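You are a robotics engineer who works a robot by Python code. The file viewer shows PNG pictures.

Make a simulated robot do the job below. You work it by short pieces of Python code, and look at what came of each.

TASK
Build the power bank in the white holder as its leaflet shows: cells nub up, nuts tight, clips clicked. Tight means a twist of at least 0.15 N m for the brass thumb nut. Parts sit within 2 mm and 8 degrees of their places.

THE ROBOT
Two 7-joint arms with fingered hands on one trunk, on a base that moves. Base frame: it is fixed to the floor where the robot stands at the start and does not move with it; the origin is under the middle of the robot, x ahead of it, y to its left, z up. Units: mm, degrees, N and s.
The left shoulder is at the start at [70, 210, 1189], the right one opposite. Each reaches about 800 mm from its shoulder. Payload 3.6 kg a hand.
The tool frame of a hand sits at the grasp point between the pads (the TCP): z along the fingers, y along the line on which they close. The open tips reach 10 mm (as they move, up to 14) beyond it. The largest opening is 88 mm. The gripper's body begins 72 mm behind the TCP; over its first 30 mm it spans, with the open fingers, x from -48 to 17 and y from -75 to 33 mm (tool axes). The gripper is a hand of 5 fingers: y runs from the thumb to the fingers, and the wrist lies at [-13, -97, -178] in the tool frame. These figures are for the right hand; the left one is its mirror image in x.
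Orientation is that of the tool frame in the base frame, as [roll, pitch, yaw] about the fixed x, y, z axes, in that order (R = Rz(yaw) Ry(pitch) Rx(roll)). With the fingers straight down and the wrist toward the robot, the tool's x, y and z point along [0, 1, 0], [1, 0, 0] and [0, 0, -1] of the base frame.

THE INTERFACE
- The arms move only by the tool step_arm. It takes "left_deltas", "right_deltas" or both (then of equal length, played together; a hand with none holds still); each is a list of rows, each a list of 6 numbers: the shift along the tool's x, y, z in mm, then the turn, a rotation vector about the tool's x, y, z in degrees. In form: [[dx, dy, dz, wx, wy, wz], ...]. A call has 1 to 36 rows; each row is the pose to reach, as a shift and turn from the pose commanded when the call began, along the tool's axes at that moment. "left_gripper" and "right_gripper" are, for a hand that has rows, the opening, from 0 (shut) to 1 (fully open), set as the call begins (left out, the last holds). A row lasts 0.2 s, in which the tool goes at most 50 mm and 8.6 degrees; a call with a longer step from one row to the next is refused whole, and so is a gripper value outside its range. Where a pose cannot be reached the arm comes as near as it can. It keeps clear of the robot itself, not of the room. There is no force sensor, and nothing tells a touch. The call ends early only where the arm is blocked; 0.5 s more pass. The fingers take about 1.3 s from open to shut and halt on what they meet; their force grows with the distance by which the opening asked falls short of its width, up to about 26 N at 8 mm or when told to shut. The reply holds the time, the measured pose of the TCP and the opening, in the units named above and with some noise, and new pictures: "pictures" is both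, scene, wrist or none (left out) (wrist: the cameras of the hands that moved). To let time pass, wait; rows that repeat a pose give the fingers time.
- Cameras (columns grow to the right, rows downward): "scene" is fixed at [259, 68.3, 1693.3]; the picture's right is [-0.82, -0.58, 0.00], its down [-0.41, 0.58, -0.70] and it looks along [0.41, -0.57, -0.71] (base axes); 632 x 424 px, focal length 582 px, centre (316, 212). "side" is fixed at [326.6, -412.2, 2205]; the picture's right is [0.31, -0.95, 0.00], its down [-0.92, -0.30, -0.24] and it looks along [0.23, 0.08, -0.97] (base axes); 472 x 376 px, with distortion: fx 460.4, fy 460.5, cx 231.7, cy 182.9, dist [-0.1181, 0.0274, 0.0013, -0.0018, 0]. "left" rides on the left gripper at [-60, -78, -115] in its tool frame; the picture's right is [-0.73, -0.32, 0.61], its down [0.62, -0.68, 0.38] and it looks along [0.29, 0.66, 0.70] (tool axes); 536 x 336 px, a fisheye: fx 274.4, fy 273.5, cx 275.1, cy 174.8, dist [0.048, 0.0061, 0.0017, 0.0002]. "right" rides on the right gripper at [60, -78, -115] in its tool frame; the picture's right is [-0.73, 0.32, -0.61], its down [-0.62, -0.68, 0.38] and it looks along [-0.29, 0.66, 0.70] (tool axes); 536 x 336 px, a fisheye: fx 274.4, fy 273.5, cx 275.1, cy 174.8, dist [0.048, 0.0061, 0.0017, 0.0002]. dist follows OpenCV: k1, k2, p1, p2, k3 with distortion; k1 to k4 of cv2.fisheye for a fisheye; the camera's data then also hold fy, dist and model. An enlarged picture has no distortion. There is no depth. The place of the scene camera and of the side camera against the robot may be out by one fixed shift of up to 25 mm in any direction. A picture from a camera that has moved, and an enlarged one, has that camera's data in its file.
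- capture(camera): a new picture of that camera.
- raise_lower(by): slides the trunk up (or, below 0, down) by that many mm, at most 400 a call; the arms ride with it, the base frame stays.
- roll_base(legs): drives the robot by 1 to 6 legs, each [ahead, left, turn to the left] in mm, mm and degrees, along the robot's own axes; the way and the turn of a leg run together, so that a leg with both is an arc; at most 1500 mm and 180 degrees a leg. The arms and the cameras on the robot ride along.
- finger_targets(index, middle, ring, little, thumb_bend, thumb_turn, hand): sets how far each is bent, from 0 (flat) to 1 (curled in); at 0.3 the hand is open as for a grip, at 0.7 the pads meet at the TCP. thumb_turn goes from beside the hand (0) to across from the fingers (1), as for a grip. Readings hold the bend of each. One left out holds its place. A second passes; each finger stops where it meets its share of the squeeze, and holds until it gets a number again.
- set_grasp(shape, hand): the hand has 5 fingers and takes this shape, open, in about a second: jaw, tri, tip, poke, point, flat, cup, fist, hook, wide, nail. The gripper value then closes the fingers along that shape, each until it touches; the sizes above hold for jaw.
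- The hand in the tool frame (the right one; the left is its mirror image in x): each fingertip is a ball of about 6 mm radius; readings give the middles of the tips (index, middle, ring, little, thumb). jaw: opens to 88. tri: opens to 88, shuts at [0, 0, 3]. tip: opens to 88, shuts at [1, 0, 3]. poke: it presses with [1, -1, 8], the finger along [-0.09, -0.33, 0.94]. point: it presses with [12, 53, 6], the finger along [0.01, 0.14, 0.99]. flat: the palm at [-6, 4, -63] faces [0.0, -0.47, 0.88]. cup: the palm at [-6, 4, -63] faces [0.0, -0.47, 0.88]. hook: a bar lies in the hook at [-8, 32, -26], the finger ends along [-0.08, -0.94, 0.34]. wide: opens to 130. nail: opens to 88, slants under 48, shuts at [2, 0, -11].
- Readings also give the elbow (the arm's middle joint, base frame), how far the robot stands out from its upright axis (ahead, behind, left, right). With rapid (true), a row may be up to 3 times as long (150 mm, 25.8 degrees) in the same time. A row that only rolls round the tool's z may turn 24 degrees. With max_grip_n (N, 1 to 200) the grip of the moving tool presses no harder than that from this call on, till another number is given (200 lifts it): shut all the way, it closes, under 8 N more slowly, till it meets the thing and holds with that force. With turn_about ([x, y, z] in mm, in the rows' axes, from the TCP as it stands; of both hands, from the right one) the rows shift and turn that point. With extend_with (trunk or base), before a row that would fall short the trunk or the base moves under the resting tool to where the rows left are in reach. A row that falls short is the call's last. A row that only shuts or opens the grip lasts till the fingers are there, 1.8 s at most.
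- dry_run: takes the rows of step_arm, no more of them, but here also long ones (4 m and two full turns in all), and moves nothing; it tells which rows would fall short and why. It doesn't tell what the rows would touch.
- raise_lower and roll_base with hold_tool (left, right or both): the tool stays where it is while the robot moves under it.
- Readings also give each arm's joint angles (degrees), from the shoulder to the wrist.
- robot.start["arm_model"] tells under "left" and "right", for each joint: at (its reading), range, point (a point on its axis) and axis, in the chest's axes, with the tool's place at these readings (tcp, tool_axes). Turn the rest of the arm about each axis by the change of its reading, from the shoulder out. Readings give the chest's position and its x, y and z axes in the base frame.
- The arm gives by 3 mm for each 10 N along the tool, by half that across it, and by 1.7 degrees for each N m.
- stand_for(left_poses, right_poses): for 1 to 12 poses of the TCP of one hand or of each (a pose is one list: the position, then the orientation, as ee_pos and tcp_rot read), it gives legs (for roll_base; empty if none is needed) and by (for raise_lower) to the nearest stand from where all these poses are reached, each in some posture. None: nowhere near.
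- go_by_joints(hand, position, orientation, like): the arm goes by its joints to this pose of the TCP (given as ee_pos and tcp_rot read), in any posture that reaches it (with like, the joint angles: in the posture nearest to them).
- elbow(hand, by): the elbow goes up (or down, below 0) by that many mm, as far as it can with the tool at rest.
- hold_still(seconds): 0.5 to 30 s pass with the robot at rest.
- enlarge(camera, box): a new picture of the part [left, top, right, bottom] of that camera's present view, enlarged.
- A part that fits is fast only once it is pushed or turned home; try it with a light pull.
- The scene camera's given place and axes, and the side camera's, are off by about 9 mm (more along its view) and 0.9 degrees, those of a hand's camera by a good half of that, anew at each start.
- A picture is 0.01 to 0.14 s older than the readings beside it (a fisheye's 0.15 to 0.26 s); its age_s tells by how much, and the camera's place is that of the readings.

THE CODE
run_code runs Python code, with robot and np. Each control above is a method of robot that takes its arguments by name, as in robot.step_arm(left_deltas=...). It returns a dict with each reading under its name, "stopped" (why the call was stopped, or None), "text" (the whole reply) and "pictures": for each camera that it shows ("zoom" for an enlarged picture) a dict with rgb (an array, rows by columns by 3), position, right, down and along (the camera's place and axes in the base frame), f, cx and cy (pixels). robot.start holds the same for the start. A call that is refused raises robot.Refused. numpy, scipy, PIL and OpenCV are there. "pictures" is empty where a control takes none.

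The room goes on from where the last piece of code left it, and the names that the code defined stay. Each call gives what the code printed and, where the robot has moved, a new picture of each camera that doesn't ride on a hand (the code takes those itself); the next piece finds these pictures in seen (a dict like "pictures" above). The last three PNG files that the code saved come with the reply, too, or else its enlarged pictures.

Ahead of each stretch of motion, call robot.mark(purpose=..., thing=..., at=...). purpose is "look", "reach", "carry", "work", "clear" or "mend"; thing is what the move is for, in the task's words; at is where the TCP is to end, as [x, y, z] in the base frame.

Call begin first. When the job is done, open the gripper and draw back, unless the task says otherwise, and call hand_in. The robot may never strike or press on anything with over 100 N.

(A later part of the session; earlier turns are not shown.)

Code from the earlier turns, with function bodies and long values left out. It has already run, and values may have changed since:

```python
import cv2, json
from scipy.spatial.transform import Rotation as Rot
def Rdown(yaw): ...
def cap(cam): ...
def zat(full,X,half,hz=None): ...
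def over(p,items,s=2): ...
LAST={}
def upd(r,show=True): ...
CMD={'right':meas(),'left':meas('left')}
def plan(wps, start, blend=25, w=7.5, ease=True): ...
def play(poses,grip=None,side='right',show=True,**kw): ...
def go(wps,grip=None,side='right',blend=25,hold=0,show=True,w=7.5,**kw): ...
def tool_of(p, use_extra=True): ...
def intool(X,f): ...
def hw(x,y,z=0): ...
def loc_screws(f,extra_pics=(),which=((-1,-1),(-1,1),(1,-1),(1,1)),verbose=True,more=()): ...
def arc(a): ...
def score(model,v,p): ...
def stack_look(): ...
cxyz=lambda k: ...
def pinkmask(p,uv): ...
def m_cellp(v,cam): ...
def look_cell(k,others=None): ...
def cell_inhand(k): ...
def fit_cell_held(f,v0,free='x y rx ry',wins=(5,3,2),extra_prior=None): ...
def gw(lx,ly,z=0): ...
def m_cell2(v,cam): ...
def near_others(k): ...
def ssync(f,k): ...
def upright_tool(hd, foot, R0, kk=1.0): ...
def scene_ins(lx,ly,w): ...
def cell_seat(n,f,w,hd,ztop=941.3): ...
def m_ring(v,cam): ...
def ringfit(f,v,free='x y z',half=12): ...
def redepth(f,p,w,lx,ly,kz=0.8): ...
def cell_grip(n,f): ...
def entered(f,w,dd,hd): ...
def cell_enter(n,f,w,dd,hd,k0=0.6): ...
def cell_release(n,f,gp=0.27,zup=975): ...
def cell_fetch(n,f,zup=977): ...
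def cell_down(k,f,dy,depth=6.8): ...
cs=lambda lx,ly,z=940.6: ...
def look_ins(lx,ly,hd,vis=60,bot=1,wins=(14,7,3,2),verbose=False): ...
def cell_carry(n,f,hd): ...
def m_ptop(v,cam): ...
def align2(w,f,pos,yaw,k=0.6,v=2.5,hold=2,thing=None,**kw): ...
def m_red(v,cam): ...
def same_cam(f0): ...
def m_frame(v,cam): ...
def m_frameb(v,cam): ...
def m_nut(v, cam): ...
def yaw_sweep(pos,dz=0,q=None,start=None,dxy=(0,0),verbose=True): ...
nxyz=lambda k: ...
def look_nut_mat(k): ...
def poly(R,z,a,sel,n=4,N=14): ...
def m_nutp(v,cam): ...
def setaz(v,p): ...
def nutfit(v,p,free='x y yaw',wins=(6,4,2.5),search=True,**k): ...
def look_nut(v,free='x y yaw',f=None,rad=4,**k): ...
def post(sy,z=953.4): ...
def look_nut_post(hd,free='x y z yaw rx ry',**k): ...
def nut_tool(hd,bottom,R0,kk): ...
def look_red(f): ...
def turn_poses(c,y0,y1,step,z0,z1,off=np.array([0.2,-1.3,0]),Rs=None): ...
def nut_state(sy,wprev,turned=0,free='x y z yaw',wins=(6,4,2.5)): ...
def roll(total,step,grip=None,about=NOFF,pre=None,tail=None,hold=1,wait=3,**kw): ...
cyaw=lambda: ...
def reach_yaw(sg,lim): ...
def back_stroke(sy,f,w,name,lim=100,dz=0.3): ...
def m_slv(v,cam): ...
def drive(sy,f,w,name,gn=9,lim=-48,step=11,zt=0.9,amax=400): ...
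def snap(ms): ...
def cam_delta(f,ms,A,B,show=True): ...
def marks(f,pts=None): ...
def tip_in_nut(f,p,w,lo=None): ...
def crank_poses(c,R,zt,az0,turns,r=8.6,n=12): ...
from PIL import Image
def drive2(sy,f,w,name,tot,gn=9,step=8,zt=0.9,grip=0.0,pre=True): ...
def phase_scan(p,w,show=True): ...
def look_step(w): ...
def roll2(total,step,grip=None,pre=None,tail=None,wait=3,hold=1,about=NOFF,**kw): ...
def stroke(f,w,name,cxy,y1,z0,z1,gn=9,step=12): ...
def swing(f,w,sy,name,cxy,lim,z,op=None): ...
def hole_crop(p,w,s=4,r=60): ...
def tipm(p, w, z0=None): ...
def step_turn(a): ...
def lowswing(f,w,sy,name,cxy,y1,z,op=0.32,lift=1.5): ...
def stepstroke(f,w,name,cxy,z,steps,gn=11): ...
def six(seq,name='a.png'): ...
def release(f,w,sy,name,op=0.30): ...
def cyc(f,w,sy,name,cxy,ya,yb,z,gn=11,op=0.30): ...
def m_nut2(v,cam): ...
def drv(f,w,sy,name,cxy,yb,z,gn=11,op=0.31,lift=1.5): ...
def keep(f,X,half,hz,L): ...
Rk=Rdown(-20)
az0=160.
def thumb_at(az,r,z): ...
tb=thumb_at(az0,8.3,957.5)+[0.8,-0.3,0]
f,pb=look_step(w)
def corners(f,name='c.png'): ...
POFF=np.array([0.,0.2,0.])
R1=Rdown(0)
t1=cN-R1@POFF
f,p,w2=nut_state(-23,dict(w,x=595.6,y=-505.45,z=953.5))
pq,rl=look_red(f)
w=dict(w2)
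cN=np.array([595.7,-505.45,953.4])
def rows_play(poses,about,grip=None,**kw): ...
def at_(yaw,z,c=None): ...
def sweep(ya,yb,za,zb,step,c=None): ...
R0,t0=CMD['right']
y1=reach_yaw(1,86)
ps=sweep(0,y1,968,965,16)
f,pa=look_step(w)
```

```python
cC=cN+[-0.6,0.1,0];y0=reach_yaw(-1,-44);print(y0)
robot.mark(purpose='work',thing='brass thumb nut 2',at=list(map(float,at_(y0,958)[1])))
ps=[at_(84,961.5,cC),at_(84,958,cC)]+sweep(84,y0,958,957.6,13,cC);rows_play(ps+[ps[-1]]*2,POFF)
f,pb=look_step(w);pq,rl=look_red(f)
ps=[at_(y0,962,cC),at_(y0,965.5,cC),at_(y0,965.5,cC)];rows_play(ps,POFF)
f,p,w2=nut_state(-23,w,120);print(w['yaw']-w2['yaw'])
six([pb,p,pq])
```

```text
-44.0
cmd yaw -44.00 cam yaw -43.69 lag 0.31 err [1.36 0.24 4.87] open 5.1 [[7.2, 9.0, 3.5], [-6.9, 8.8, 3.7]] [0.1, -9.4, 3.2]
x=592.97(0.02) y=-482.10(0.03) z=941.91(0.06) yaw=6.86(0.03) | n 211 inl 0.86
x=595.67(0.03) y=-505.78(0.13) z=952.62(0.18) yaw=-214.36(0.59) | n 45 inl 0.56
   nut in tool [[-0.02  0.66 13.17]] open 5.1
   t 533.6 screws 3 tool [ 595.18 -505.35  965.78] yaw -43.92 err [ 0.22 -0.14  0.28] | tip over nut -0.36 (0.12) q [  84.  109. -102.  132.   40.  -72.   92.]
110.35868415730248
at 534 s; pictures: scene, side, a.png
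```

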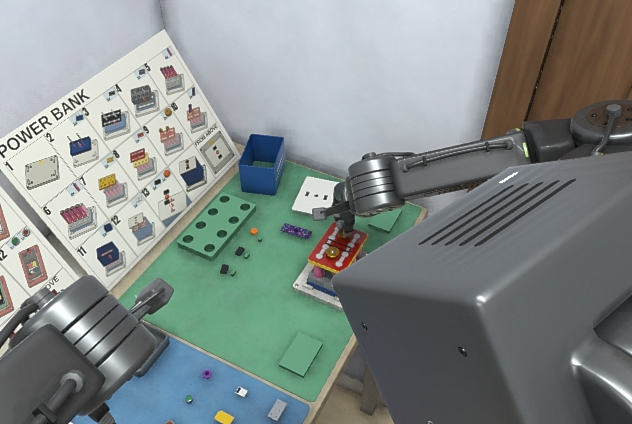

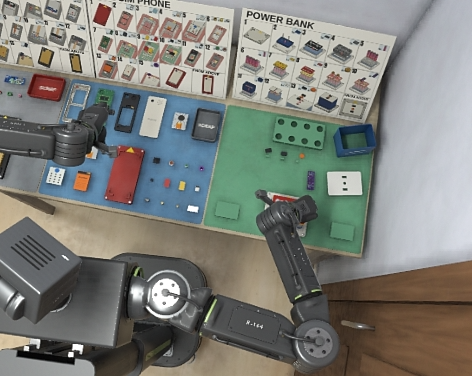

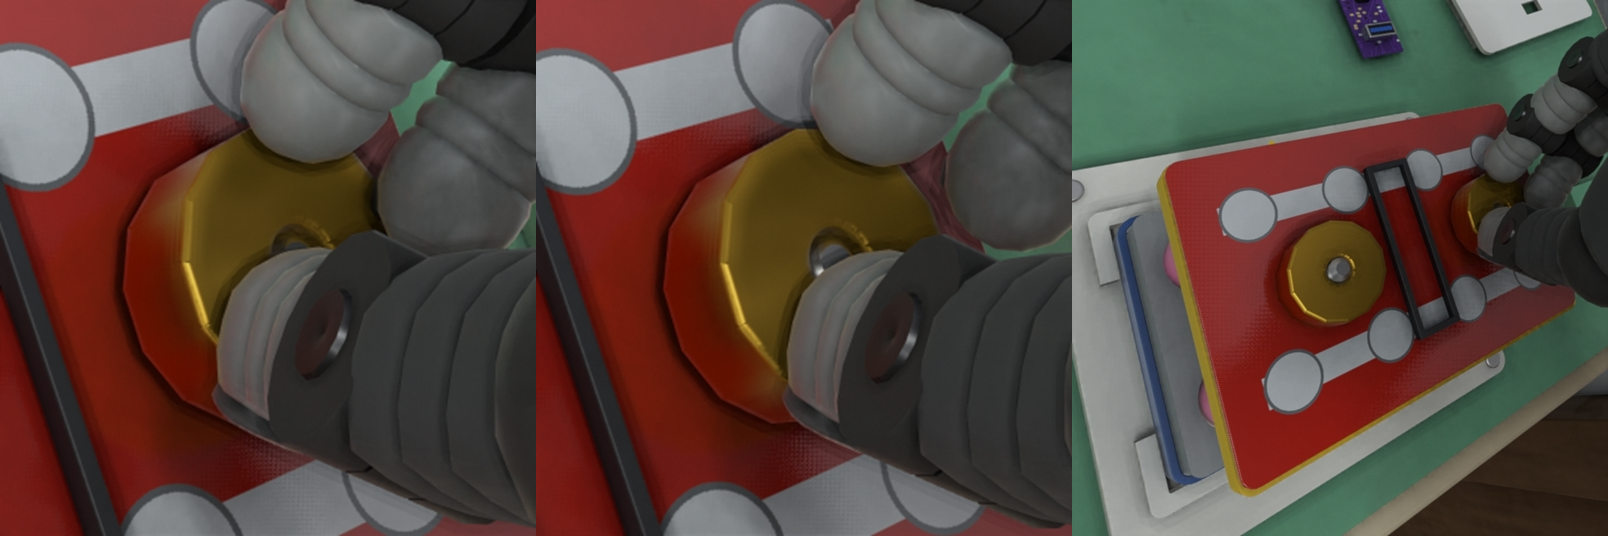

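```python
w=dict(w2,z=953.0);ZT=953.1   # nut top
def topcycle(ya,yb,press=4.3,c=None,lifted=False,step=16,hold=0):
    global ZT
    y=cyaw();c=cC if c is None else c
    ps=([] if lifted else [at_(y,ZT+10.5,c)])+sweep(y,ya,ZT+12,ZT+11.5,22,c)+[at_(ya,ZT+press+2,c)]+sweep(ya,yb,ZT+press,ZT+press-0.26,step,c)
    robot.mark(purpose='work',thing='brass thumb nut 2',at=list(map(float,ps[-1][1])))
    rows_play(ps+[ps[-1]]*hold,POFF);ZT-=0.26*(ya-yb)/128
seq=[]
for i in range(3):
    ya=reach_yaw(1,86)
    if ya<70: print('range',ya);break
    topcycle(ya,-44,lifted=(i==0));f,pb=look_step(dict(w,z=ZT));seq.append(pb);print(LAST['time'],LAST['right_elbow'],np.round(LAST['right_joint angles']))
    if abs((tool_of(f)[1]-CMD['right'][1])[2]-4.7)>2: break
pq,rl=look_red(f);six(seq)
```

```text
cmd yaw -44.00 cam yaw -43.27 lag 0.73 err [ 1.02 -0.32  4.63] open 6.2 [[7.4, 8.2, 3.1], [-7.0, 8.0, 2.8]] [0.4, -10.0, 2.3]
537.6 [277.7, -587.1, 1239.6] [ 75. 108. -97. 132.  39. -70.  95.]
cmd yaw -44.00 cam yaw -43.43 lag 0.57 err [0.62 0.14 3.52] open 7.8 [[7.4, 8.2, 3.1], [-8.6, 11.1, 3.2]] [-0.7, -8.9, 1.7]
542.1 [282.0, -587.0, 1250.7] [ 68. 108. -91. 132.  40. -68.  97.]
range 8.0
x=592.89(0.02) y=-482.27(0.03) z=941.65(0.06) yaw=6.82(0.03) | n 207 inl 0.84
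at 542 s; pictures: scene, side, a.png
```

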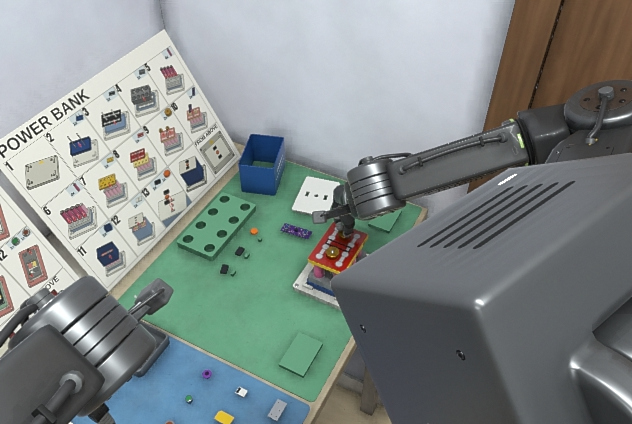

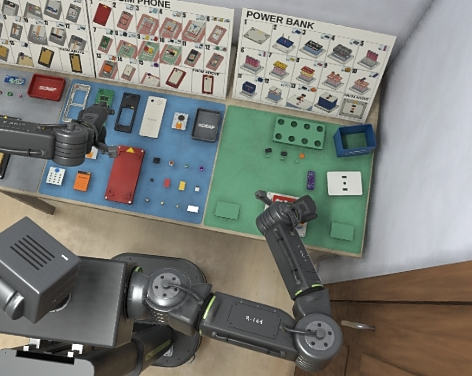

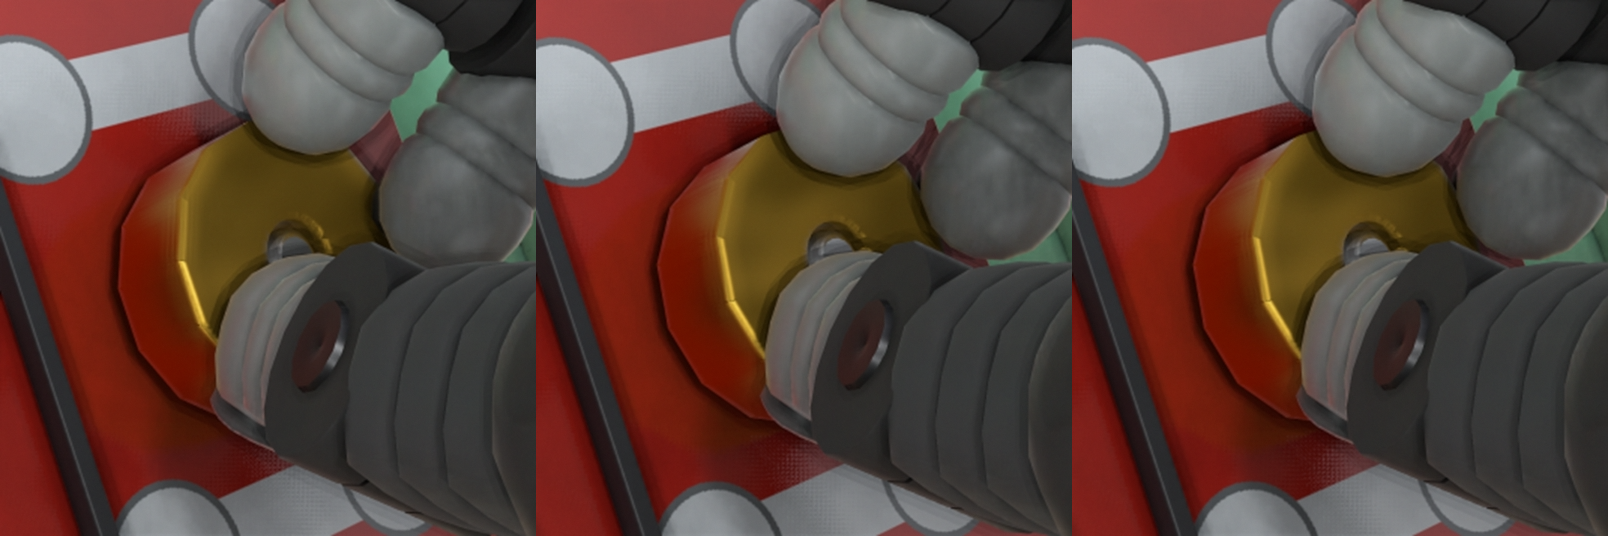

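```python
robot.mark(purpose='work',thing='brass thumb nut 2',at=list(map(float,at_(0,ZT+12,cC)[1])))
rows_play([at_(-44,ZT+10.5,cC)]+sweep(-44,-5,ZT+12,ZT+13,20,cC),POFF)
upd(robot.elbow(hand='right',by=-100))
TIPH=-0.4
f,p,w2=nut_state(-23,dict(w,z=ZT),0);print(reach_yaw(1,86),reach_yaw(-1,-48),ZT);w=dict(w2)
six([p,dict(rgb=over(p,[(m_nutp,w2)])),p])
```

```text
t 545.0 stop None pos [596.0, -505.2, 967.7] rot [179.8, 0.2, 85.2] open 6.1 q [102.7, 120.7, -113.3, 126.5, 58.2, -51.0, 32.4] elbow [214.1, -577.9, 1180.2] chest z 1222.4
x=596.41(0.08) y=-505.78(0.07) z=951.59(0.15) yaw=-211.39(0.51) | n 50 inl 0.76
   nut in tool [[-0.66  1.04 14.19]] open 6.1
   t 545.0 screws 3 tool [ 595.4  -505.    965.78] yaw -4.93 err [0.5  0.33 0.2 ] | tip over nut 0.20 (0.12) q [ 103.  121. -113.  126.   58.  -51.   32.]
83.0 -41.0 952.58
at 545 s; pictures: scene, side, a.png
```

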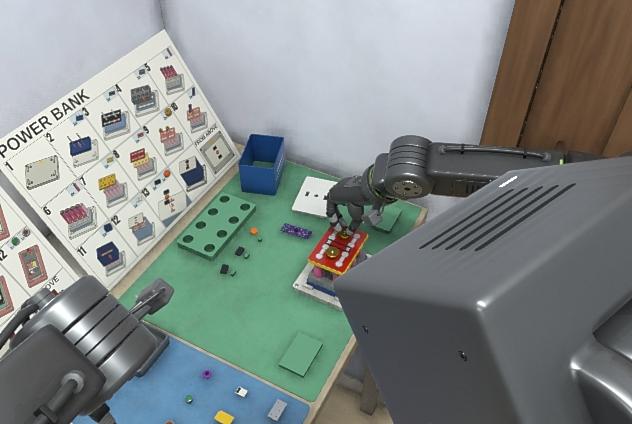

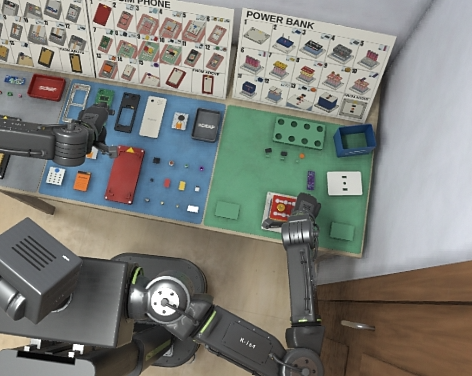

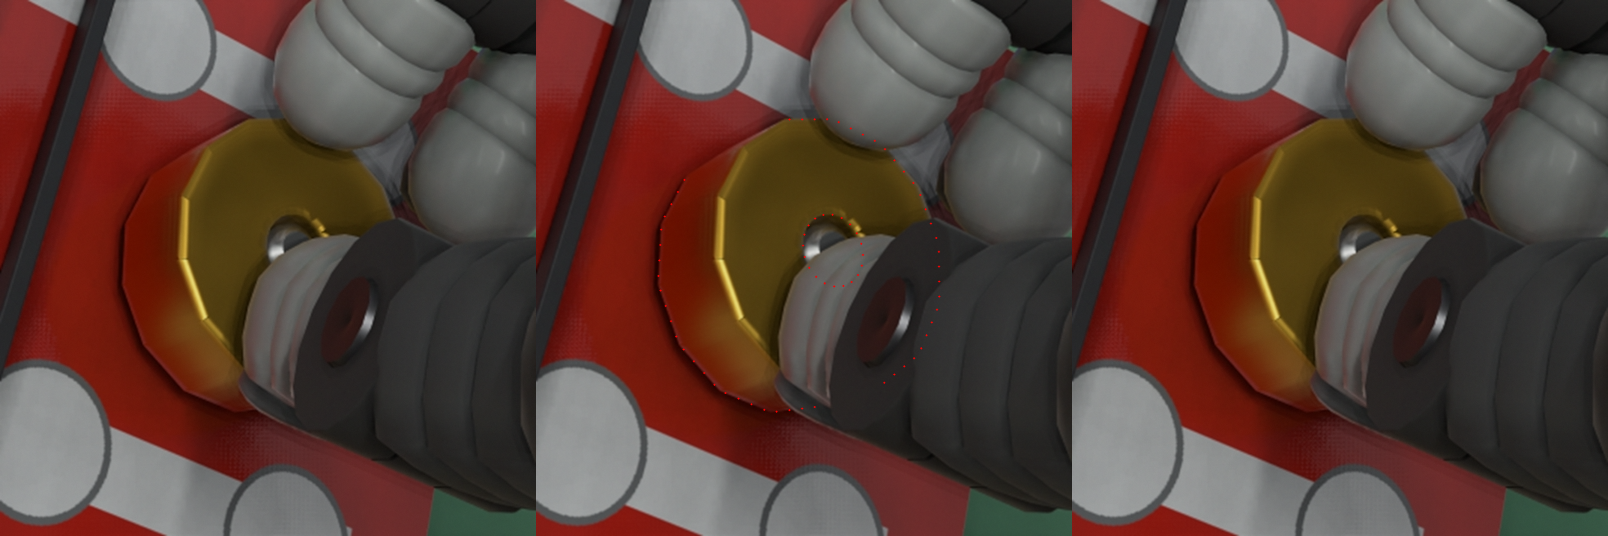

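```python
seq=[];cC=np.array([595.2,-505.5,0]);w=dict(w,x=595.7,y=-505.45)
for i in range(6):
    ya=reach_yaw(1,86)
    if ya<70: print('range',ya);break
    topcycle(ya,-40 if i<2 else -43,lifted=(i==0));f,pb=look_step(dict(w,z=ZT));seq.append(pb);print(LAST['time'],LAST['right_elbow'],np.round(LAST['right_joint angles']))
    e=tool_of(f)[1]-CMD['right'][1]
    if abs(e[2]-4.4)>2 or np.linalg.norm(e[:2])>2.5 or LAST['stopped']: break
pq,rl=look_red(f);six(seq);print(ZT)
```

```text
cmd yaw -40.00 cam yaw -39.23 lag 0.77 err [ 0.86 -0.26  4.86] open 5.2 [[6.6, 7.9, 2.8], [-7.3, 8.3, 2.6]] [0.5, -10.3, 3.3]
548.6 [259.4, -584.6, 1204.2] [  96.  111. -113.  132.   38.  -71.   84.]
cmd yaw -40.00 cam yaw -39.37 lag 0.63 err [ 1.05 -0.31  4.7 ] open 7.3 [[7.4, 8.7, 3.0], [-7.3, 8.3, 2.6]] [0.7, -10.2, 2.0]
552.8 [257.2, -586.7, 1205.7] [  95.  111. -112.  131.   38.  -71.   85.]
cmd yaw -43.00 cam yaw -42.65 lag 0.35 err [ 0.61 -1.11  4.59] open 6.3 [[7.4, 8.7, 3.0], [-7.3, 8.3, 2.6]] [0.7, -10.2, 2.0]
556.9 [268.3, -585.3, 1216.5] [  91.  109. -110.  132.   38.  -73.   90.]
cmd yaw -43.00 cam yaw -42.24 lag 0.76 err [ 0.81 -1.06  4.84] open 5.2 [[6.6, 8.2, 4.6], [-7.3, 8.3, 2.6]] [0.7, -10.2, 2.0]
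561.1 [274.6, -591.4, 1225.4] [  83.  109. -104.  132.   38.  -71.   92.]
cmd yaw -43.00 cam yaw -42.63 lag 0.37 err [ 0.58 -0.95  4.17] open 6.8 [[6.2, 8.6, 3.2], [-7.3, 8.3, 2.6]] [0.7, -10.2, 2.0]
565.6 [277.8, -586.3, 1239.4] [ 75. 108. -98. 131.  39. -69.  94.]
cmd yaw -43.00 cam yaw -42.65 lag 0.35 err [ 0.19 -1.29  4.12] open 6.3 [[6.2, 8.6, 3.2], [-6.8, 6.4, 2.8]] [0.7, -10.2, 2.0]
570.0 [280.9, -587.8, 1248.2] [ 68. 108. -92. 131.  39. -67.  96.]
x=592.75(0.02) y=-482.30(0.03) z=941.75(0.06) yaw=6.73(0.03) | n 200 inl 0.84
951.0403125
at 570 s; pictures: scene, side, a.png
```

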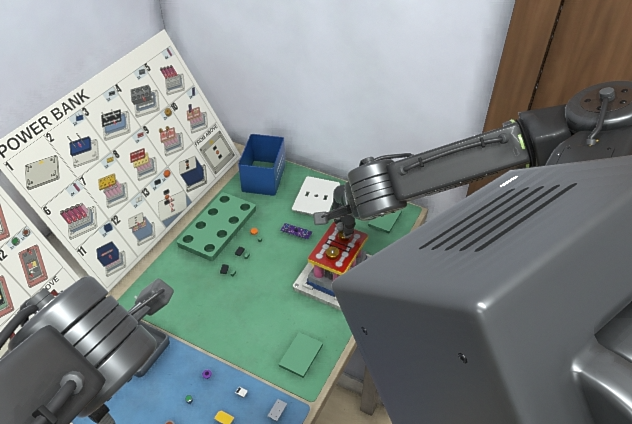

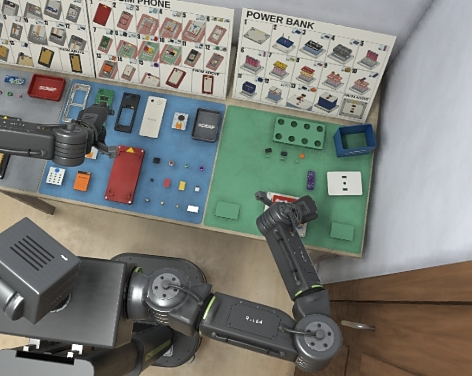

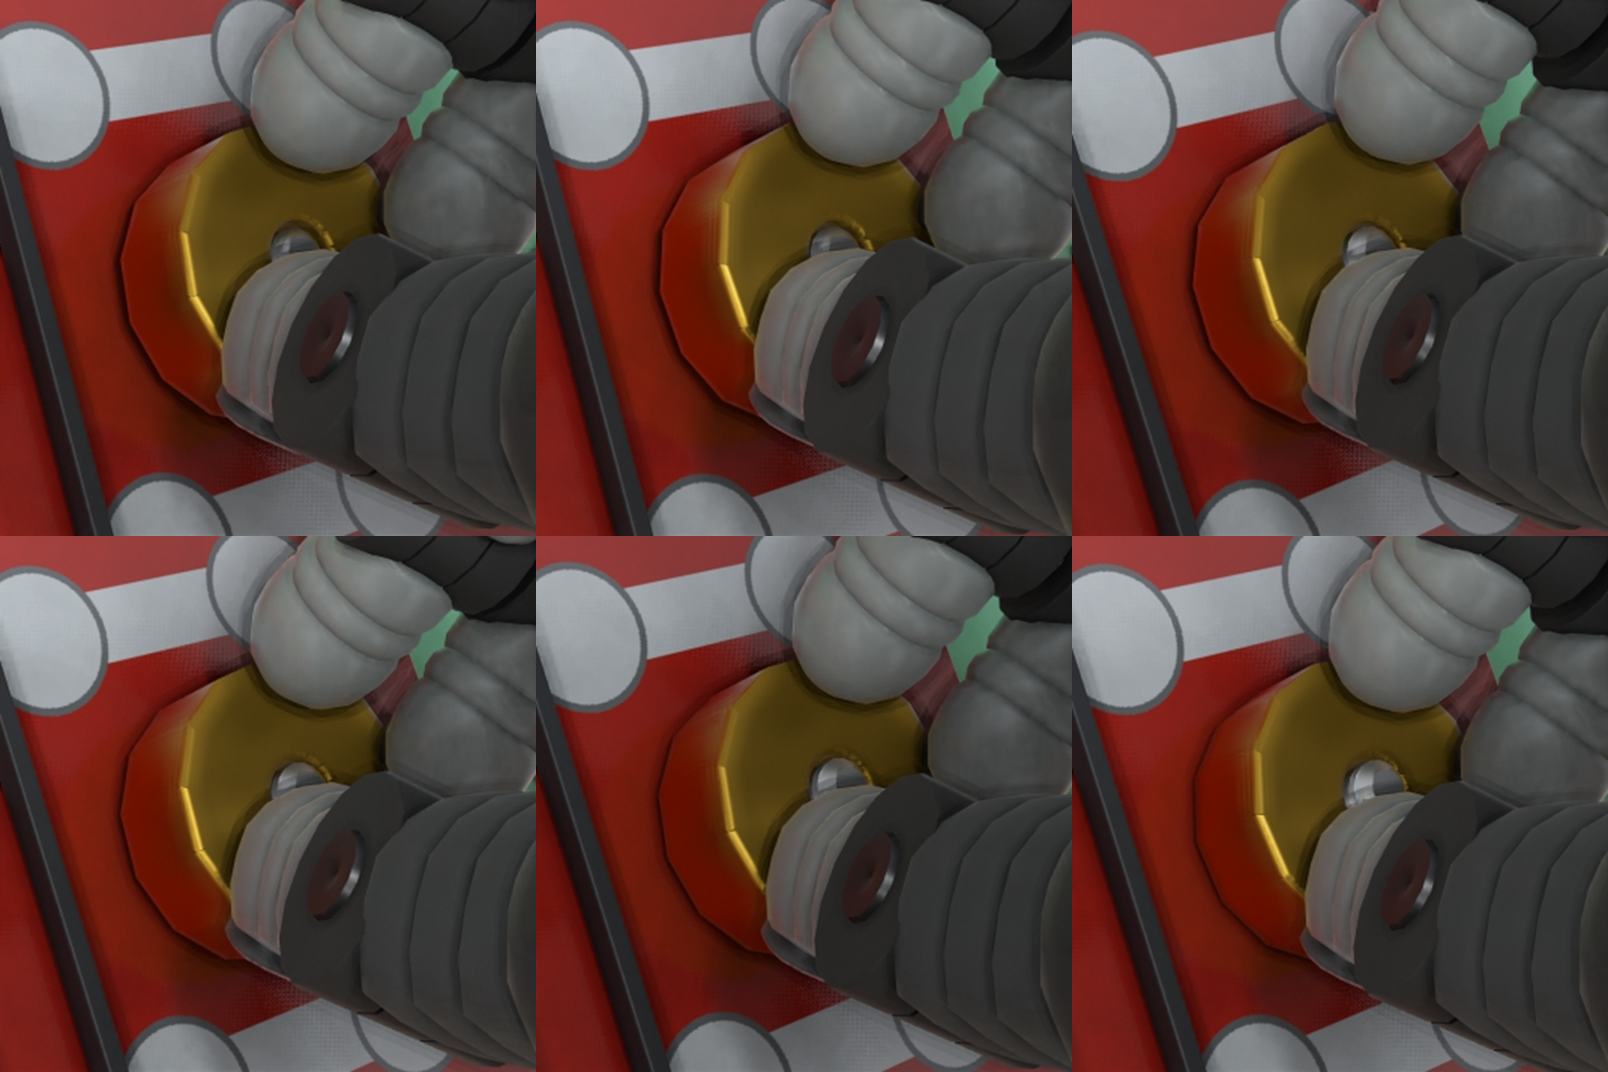

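```python
robot.mark(purpose='work',thing='brass thumb nut 2',at=list(map(float,at_(0,ZT+12,cC)[1])))
rows_play([at_(-43,ZT+10.5,cC)]+sweep(-43,-5,ZT+12,ZT+13,20,cC),POFF)
upd(robot.elbow(hand='right',by=-90))
TIPH=1.4
f,p,w2=nut_state(-23,dict(w,z=ZT),0);print(reach_yaw(1,86),reach_yaw(-1,-48),ZT);w=dict(w2)
pk=p;q=zat(f,[590.3,-459.7,948],17,5)
six([p,dict(rgb=over(p,[(m_nutp,w2)])),q])
```

```text
t 572.8 stop None pos [594.2, -505.1, 963.5] rot [-179.9, 0.0, 85.1] open 6.8 q [100.1, 119.9, -112.9, 125.9, 58.1, -49.1, 33.3] elbow [217.6, -578.8, 1191.3] chest z 1225.8
x=595.41(0.08) y=-505.08(0.07) z=951.38(0.14) yaw=-197.64(0.45) | n 51 inl 0.61
   nut in tool [[ 0.51  0.6  12.31]] open 6.8
   t 572.8 screws 3 tool [ 594.81 -505.57  963.69] yaw -4.93 err [-0.19 -0.09 -0.35] | tip over nut 1.83 (0.16) q [ 100.  120. -113.  126.   58.  -49.   33.]
83.0 -41.0 951.0403125
at 573 s; pictures: scene, side, a.png
```

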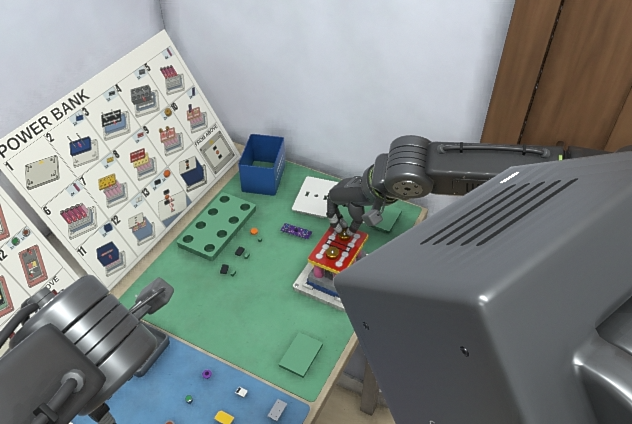

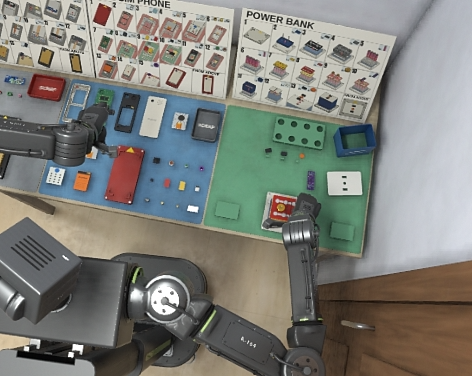

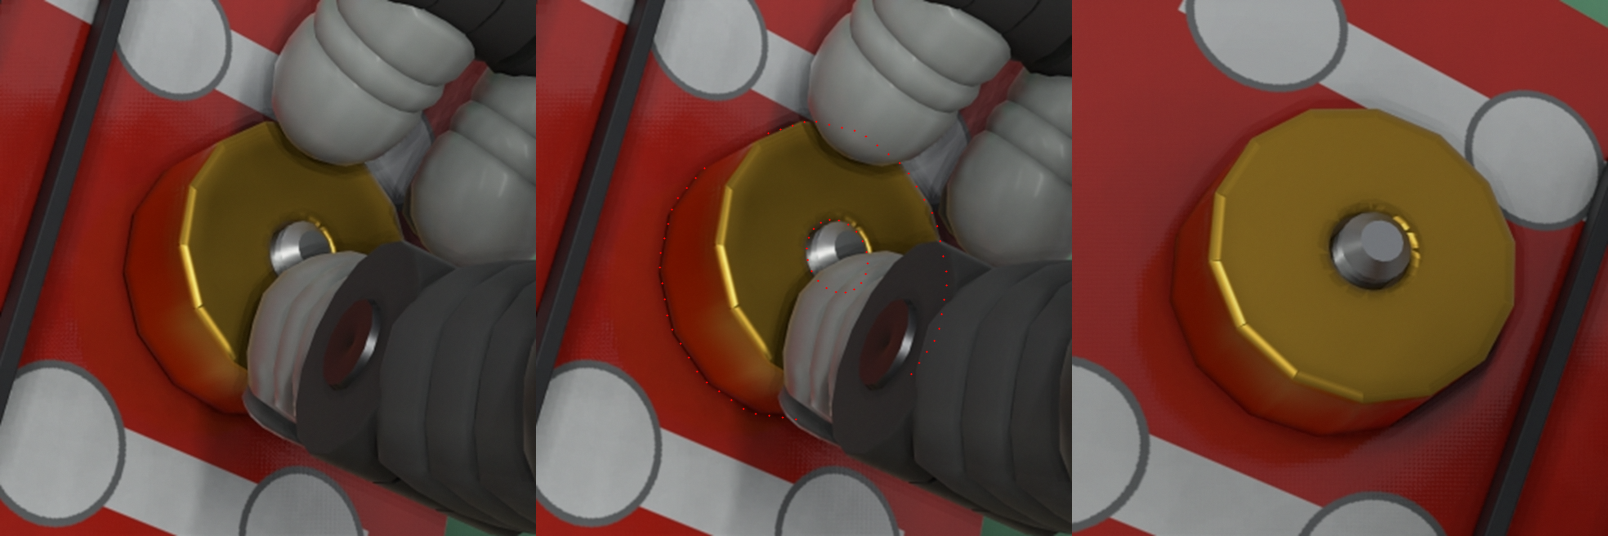

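```python
seq=[];cC=np.array([595.2,-505.3,0]);w=dict(w,x=595.6,y=-505.4)
for i in range(2):
    ya=reach_yaw(1,86)
    topcycle(ya,-40,lifted=(i==0),hold=2);f,pb=look_step(dict(w,z=ZT));seq.append(pb);print(LAST['time'],LAST['right_elbow'],np.round(LAST['right_joint angles']))
    e=tool_of(f)[1]-CMD['right'][1]
    if abs(e[2]-4.4)>2 or np.linalg.norm(e[:2])>2.5 or LAST['stopped']: break
pq,rl=look_red(f);six(seq+[pq]);print(ZT)
```

```text
cmd yaw -40.00 cam yaw -39.74 lag 0.26 err [ 1.62 -0.77  4.7 ] open 6.5 [[6.2, 8.6, 3.2], [-6.7, 8.2, 2.5]] [-0.3, -9.2, 2.8]
576.3 [259.2, -584.8, 1197.9] [  98.  112. -114.  132.   38.  -72.   84.]
cmd yaw -40.00 cam yaw -39.62 lag 0.38 err [0.93 0.48 3.83] open 5.9 [[7.5, 6.6, 3.0], [-6.6, 10.8, 4.8]] [0.2, -9.6, 1.9]
580.9 [261.5, -589.4, 1214.1] [  89.  110. -108.  132.   39.  -69.   86.]
x=592.71(0.02) y=-482.33(0.03) z=941.72(0.07) yaw=6.69(0.03) | n 197 inl 0.84
950.53859375
at 581 s; pictures: scene, side, a.png
```

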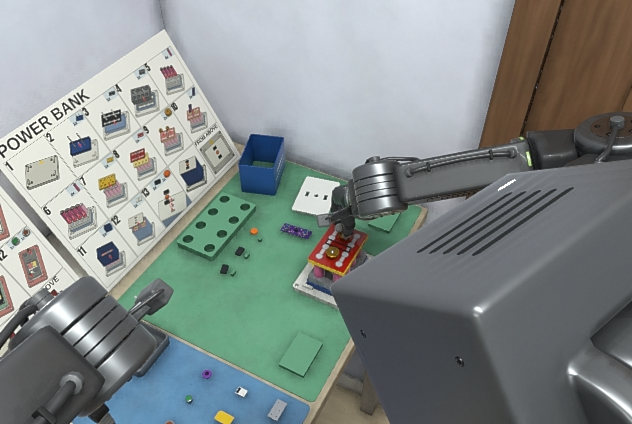

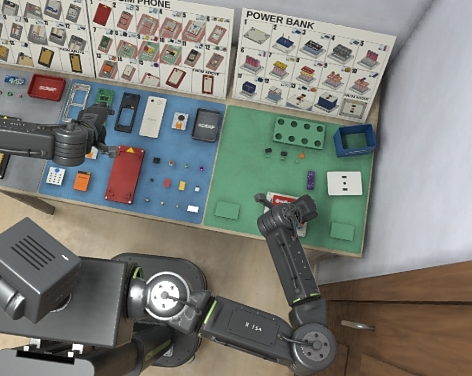

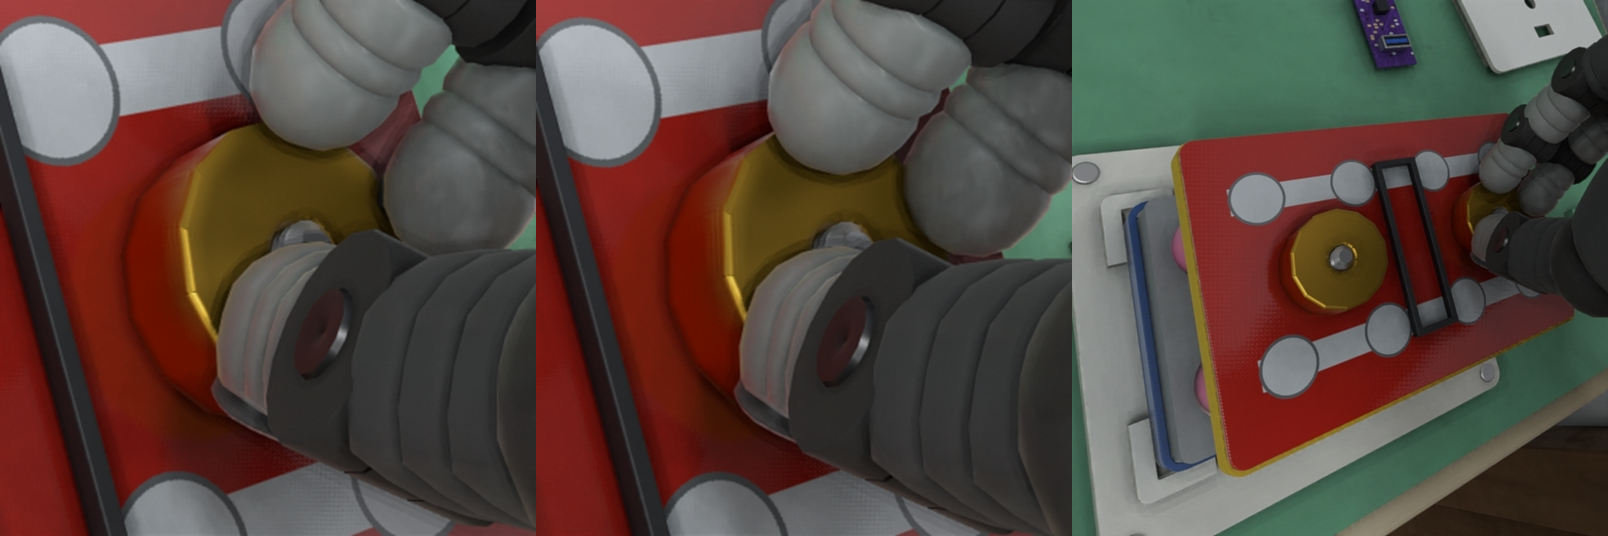

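```python
y=cyaw();cC=np.array([595.1,-505.3,0]);ya=70
ps=[at_(y,ZT+10.5,cC)]+sweep(y,ya,ZT+12,ZT+11.5,22,cC)+[at_(ya,ZT+6,cC),at_(ya,ZT+2,cC),at_(ya,ZT+0.5,cC),at_(ya,ZT+0.5,cC)]
robot.mark(purpose='work',thing='brass thumb nut 2',at=list(map(float,ps[-1][1])))
rows_play(ps,POFF);f,pb=look_step(dict(w,z=ZT));seq=[pb]
for i in range(2):
    ya-=10;rows_play([at_(ya,ZT+0.5,cC)]*3,POFF);f,pb=look_step(dict(w,z=ZT));seq.append(pb)
six(seq)
```

```text
cmd yaw 70.00 cam yaw 70.08 lag 0.08 err [1.39 0.97 7.  ] open 8.2 [[7.6, 8.9, 2.4], [-6.7, 6.8, 1.3]] [0.2, -9.6, 1.9]
cmd yaw 60.00 cam yaw 60.27 lag 0.27 err [1.09 1.86 7.57] open 8.2 [[7.6, 8.9, 2.4], [-6.7, 7.2, 1.8]] [-0.8, -9.9, 1.3]
cmd yaw 50.00 cam yaw 50.43 lag 0.43 err [-0.56  2.51  8.59] open 5.9 [[7.6, 8.9, 2.4], [-7.1, 9.0, 2.7]] [0.2, -10.2, 3.0]
at 586 s; pictures: scene, side, a.png
```

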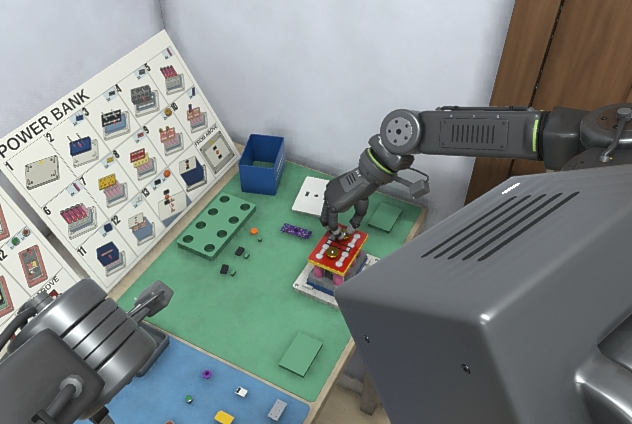

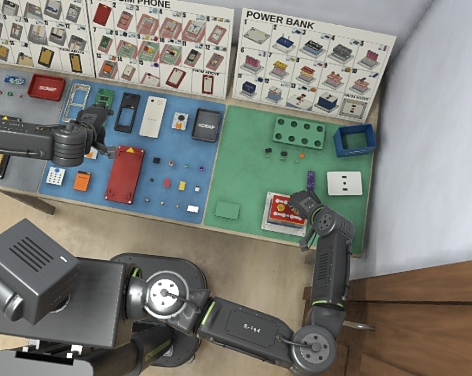

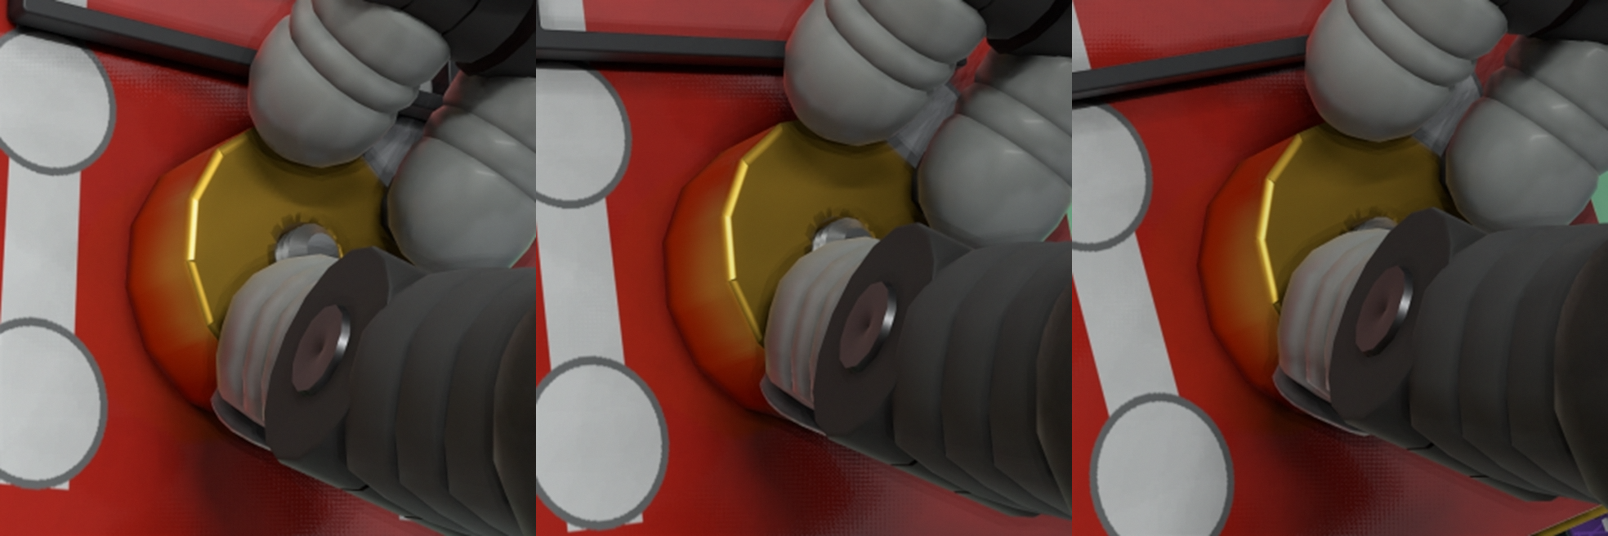

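```python
f=cap('right');loc_screws(f,verbose=False);ms=marks(f);A=snap(ms)
robot.mark(purpose='work',thing='brass thumb nut 2',at=list(map(float,at_(50,ZT+11.5,cC)[1])))
rows_play([at_(50,ZT+5,cC),at_(50,ZT+10,cC)]+[at_(50,ZT+11.5,cC)]*4,POFF,grip=0.11)
B=snap(ms);e=cam_delta(f,ms,A,B)
f,p=look_step(dict(w,z=ZT));TIPH=2.0;f,p,w2=nut_state(-23,dict(w,z=ZT),0);w=dict(w2);pq,rl=look_red(f)
six([p,dict(rgb=over(p,[(m_nutp,w2)])),pq])
```

```text
marks 6 turn deg [-0.13  0.17 -0.52] +- 0.009 shift [-0.75 -2.35  3.71] rms 2.44 => twist 0.306 N m
cmd yaw 50.00 cam yaw 50.05 lag 0.05 err [-0.06 -0.36  0.07] open 8.6 [[6.6, 10.6, 3.0], [-7.3, 11.3, 3.0]] [-0.7, -10.8, 3.2]
x=595.58(0.11) y=-505.60(0.04) z=951.19(0.15) yaw=-190.76(0.49) | n 54 inl 0.74
   nut in tool [[-0.39  0.61 10.91]] open 8.6
   t 587.5 screws 3 tool [ 594.91 -505.82  962.11] yaw 50.05 err [-0.06 -0.37  0.07] | tip over nut 2.05 (0.17) q [  82.  111. -100.  105.  121.  -49.  -60.]
x=592.95(0.05) y=-482.22(0.03) z=942.18(0.07) yaw=6.58(0.04) | n 179 inl 0.75
at 587 s; pictures: scene, side, a.png
```

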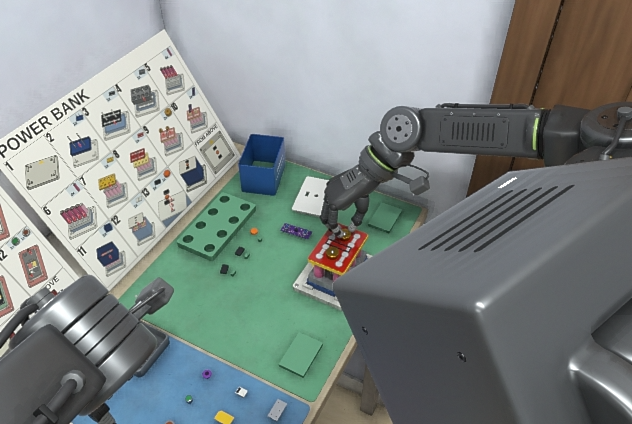

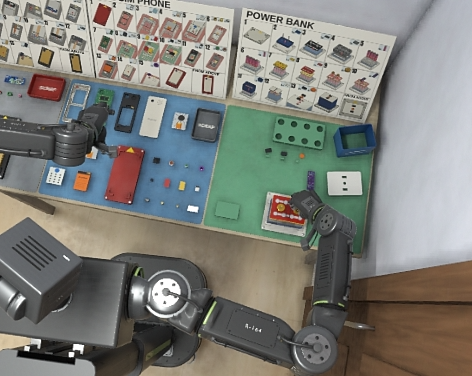

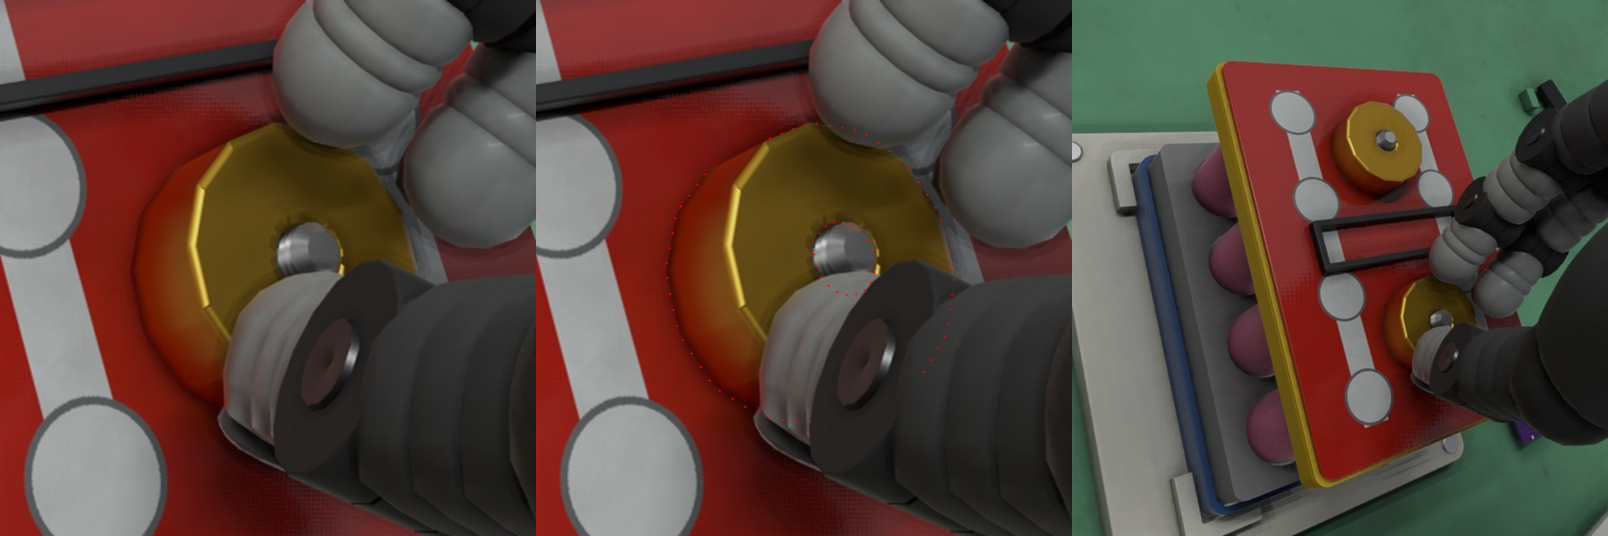

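```python
cC=np.array([595.3,-505.3,0]);pa=p;zp=947.0
robot.mark(purpose='work',thing='brass thumb nut 2',at=list(map(float,at_(30,zp,cC)[1])))
rows_play([at_(50,z,cC) for z in(958,954,950,zp,zp)],POFF);f,pb=look_step(dict(w,z=ZT));pc=pb
if (tool_of(f)[1]-CMD['right'][1])[2]>8:
    ps=sweep(50,32,zp,zp,7,cC);rows_play(ps+[ps[-1]]*3,POFF);f,pc=look_step(dict(w,z=ZT))
six([pa,pb,pc])
```

```text
cmd yaw 50.00 cam yaw 49.87 lag -0.13 err [ 0.59  1.27 10.04] open 13.8 [[7.6, 8.7, 1.5], [-8.1, 9.1, 1.1]] [-1.4, -10.0, 1.4]
cmd yaw 32.00 cam yaw 31.87 lag -0.13 err [-1.21  1.65  9.46] open 11.5 [[7.6, 8.7, 1.5], [-7.6, 6.4, 0.5]] [-5.5, -7.8, 0.7]
at 591 s; pictures: scene, side, a.png
```

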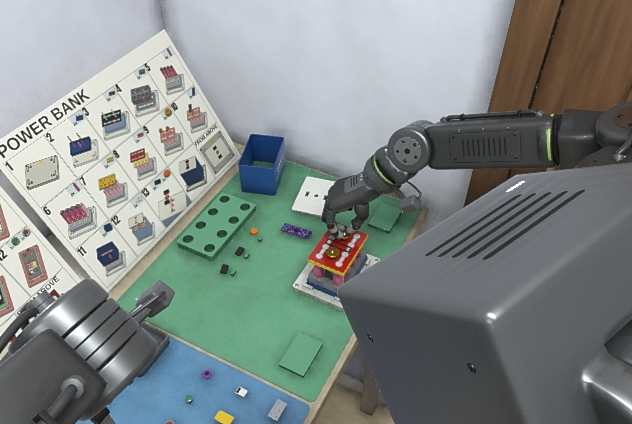

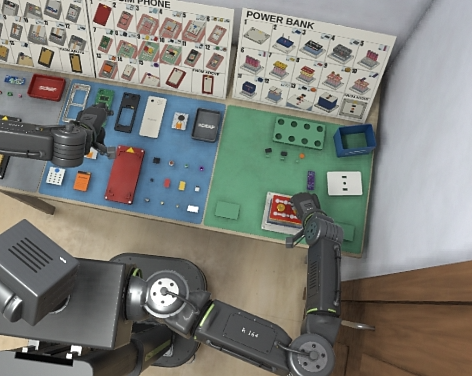

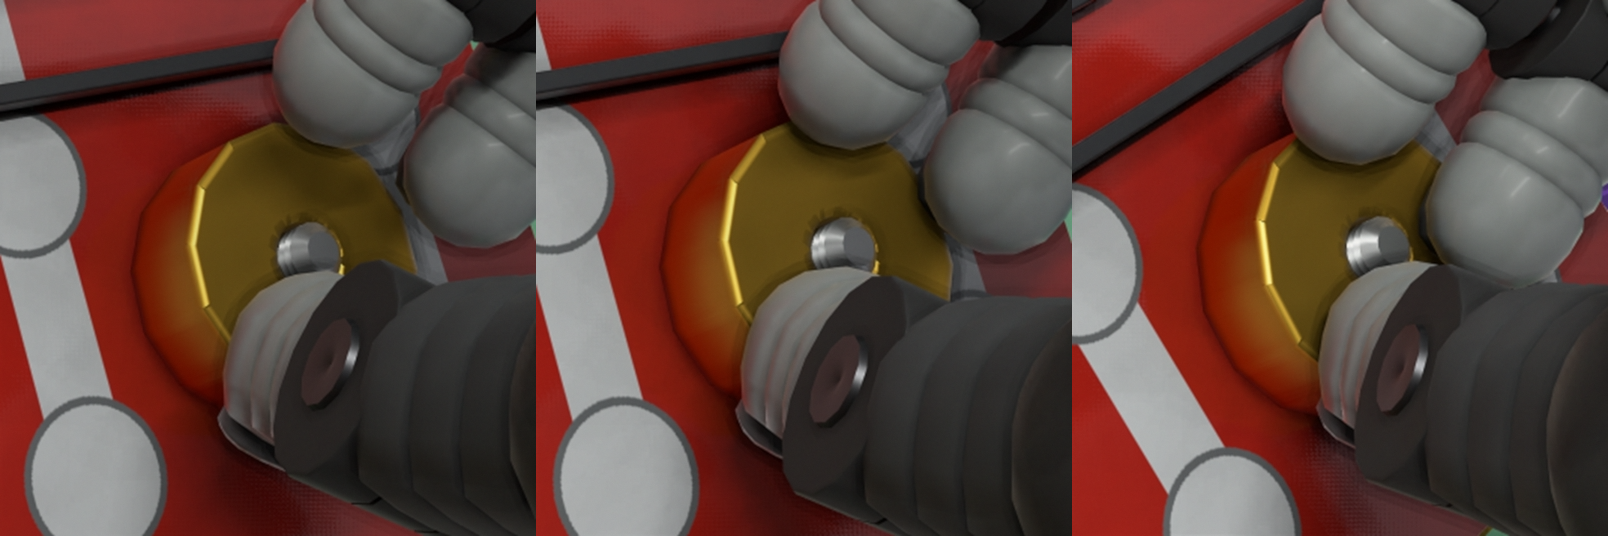

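```python
f=cap('right');loc_screws(f,verbose=False);ms=marks(f);A=snap(ms)
robot.mark(purpose='clear',thing='brass thumb nut 2',at=list(map(float,at_(32,ZT+11,cC)[1])))
rows_play([at_(32,ZT+1,cC),at_(32,ZT+6,cC)]+[at_(32,ZT+11,cC)]*4,POFF)
B=snap(ms);e=cam_delta(f,ms,A,B)
f,p=look_step(dict(w,z=ZT));f,p,w2=nut_state(-23,dict(w,z=ZT),0);print(w['yaw']-w2['yaw']);w=dict(w2);pq,rl=look_red(f)
six([p,dict(rgb=over(p,[(m_nutp,w2)])),pq])
```

```text
marks 7 turn deg [ 0.23  0.36 -0.06] +- 0.007 shift [ 2.5  -1.15  4.  ] rms 1.35 => twist 0.035 N m
cmd yaw 32.00 cam yaw 31.82 lag -0.18 err [ 1.35  0.63 -0.86] open 10.0 [[7.9, 10.2, 3.7], [-8.3, 11.6, 4.4]] [-0.2, -10.5, 1.9]
x=596.01(0.11) y=-505.28(0.01) z=950.43(0.15) yaw=-190.30(0.44) | n 50 inl 0.68
   nut in tool [[-0.2  -0.7  10.26]] open 10.0
   t 592.6 screws 2 tool [ 596.5  -504.76  960.7 ] yaw 31.84 err [ 1.37  0.64 -0.84] | tip over nut 2.15 (0.12) q [ 78. 114. -98. 113. 109. -37. -35.]
-0.462168838656396
x=592.95(0.04) y=-482.03(0.02) z=942.05(0.07) yaw=6.59(0.03) | n 195 inl 0.79
at 593 s; pictures: scene, side, a.png
```

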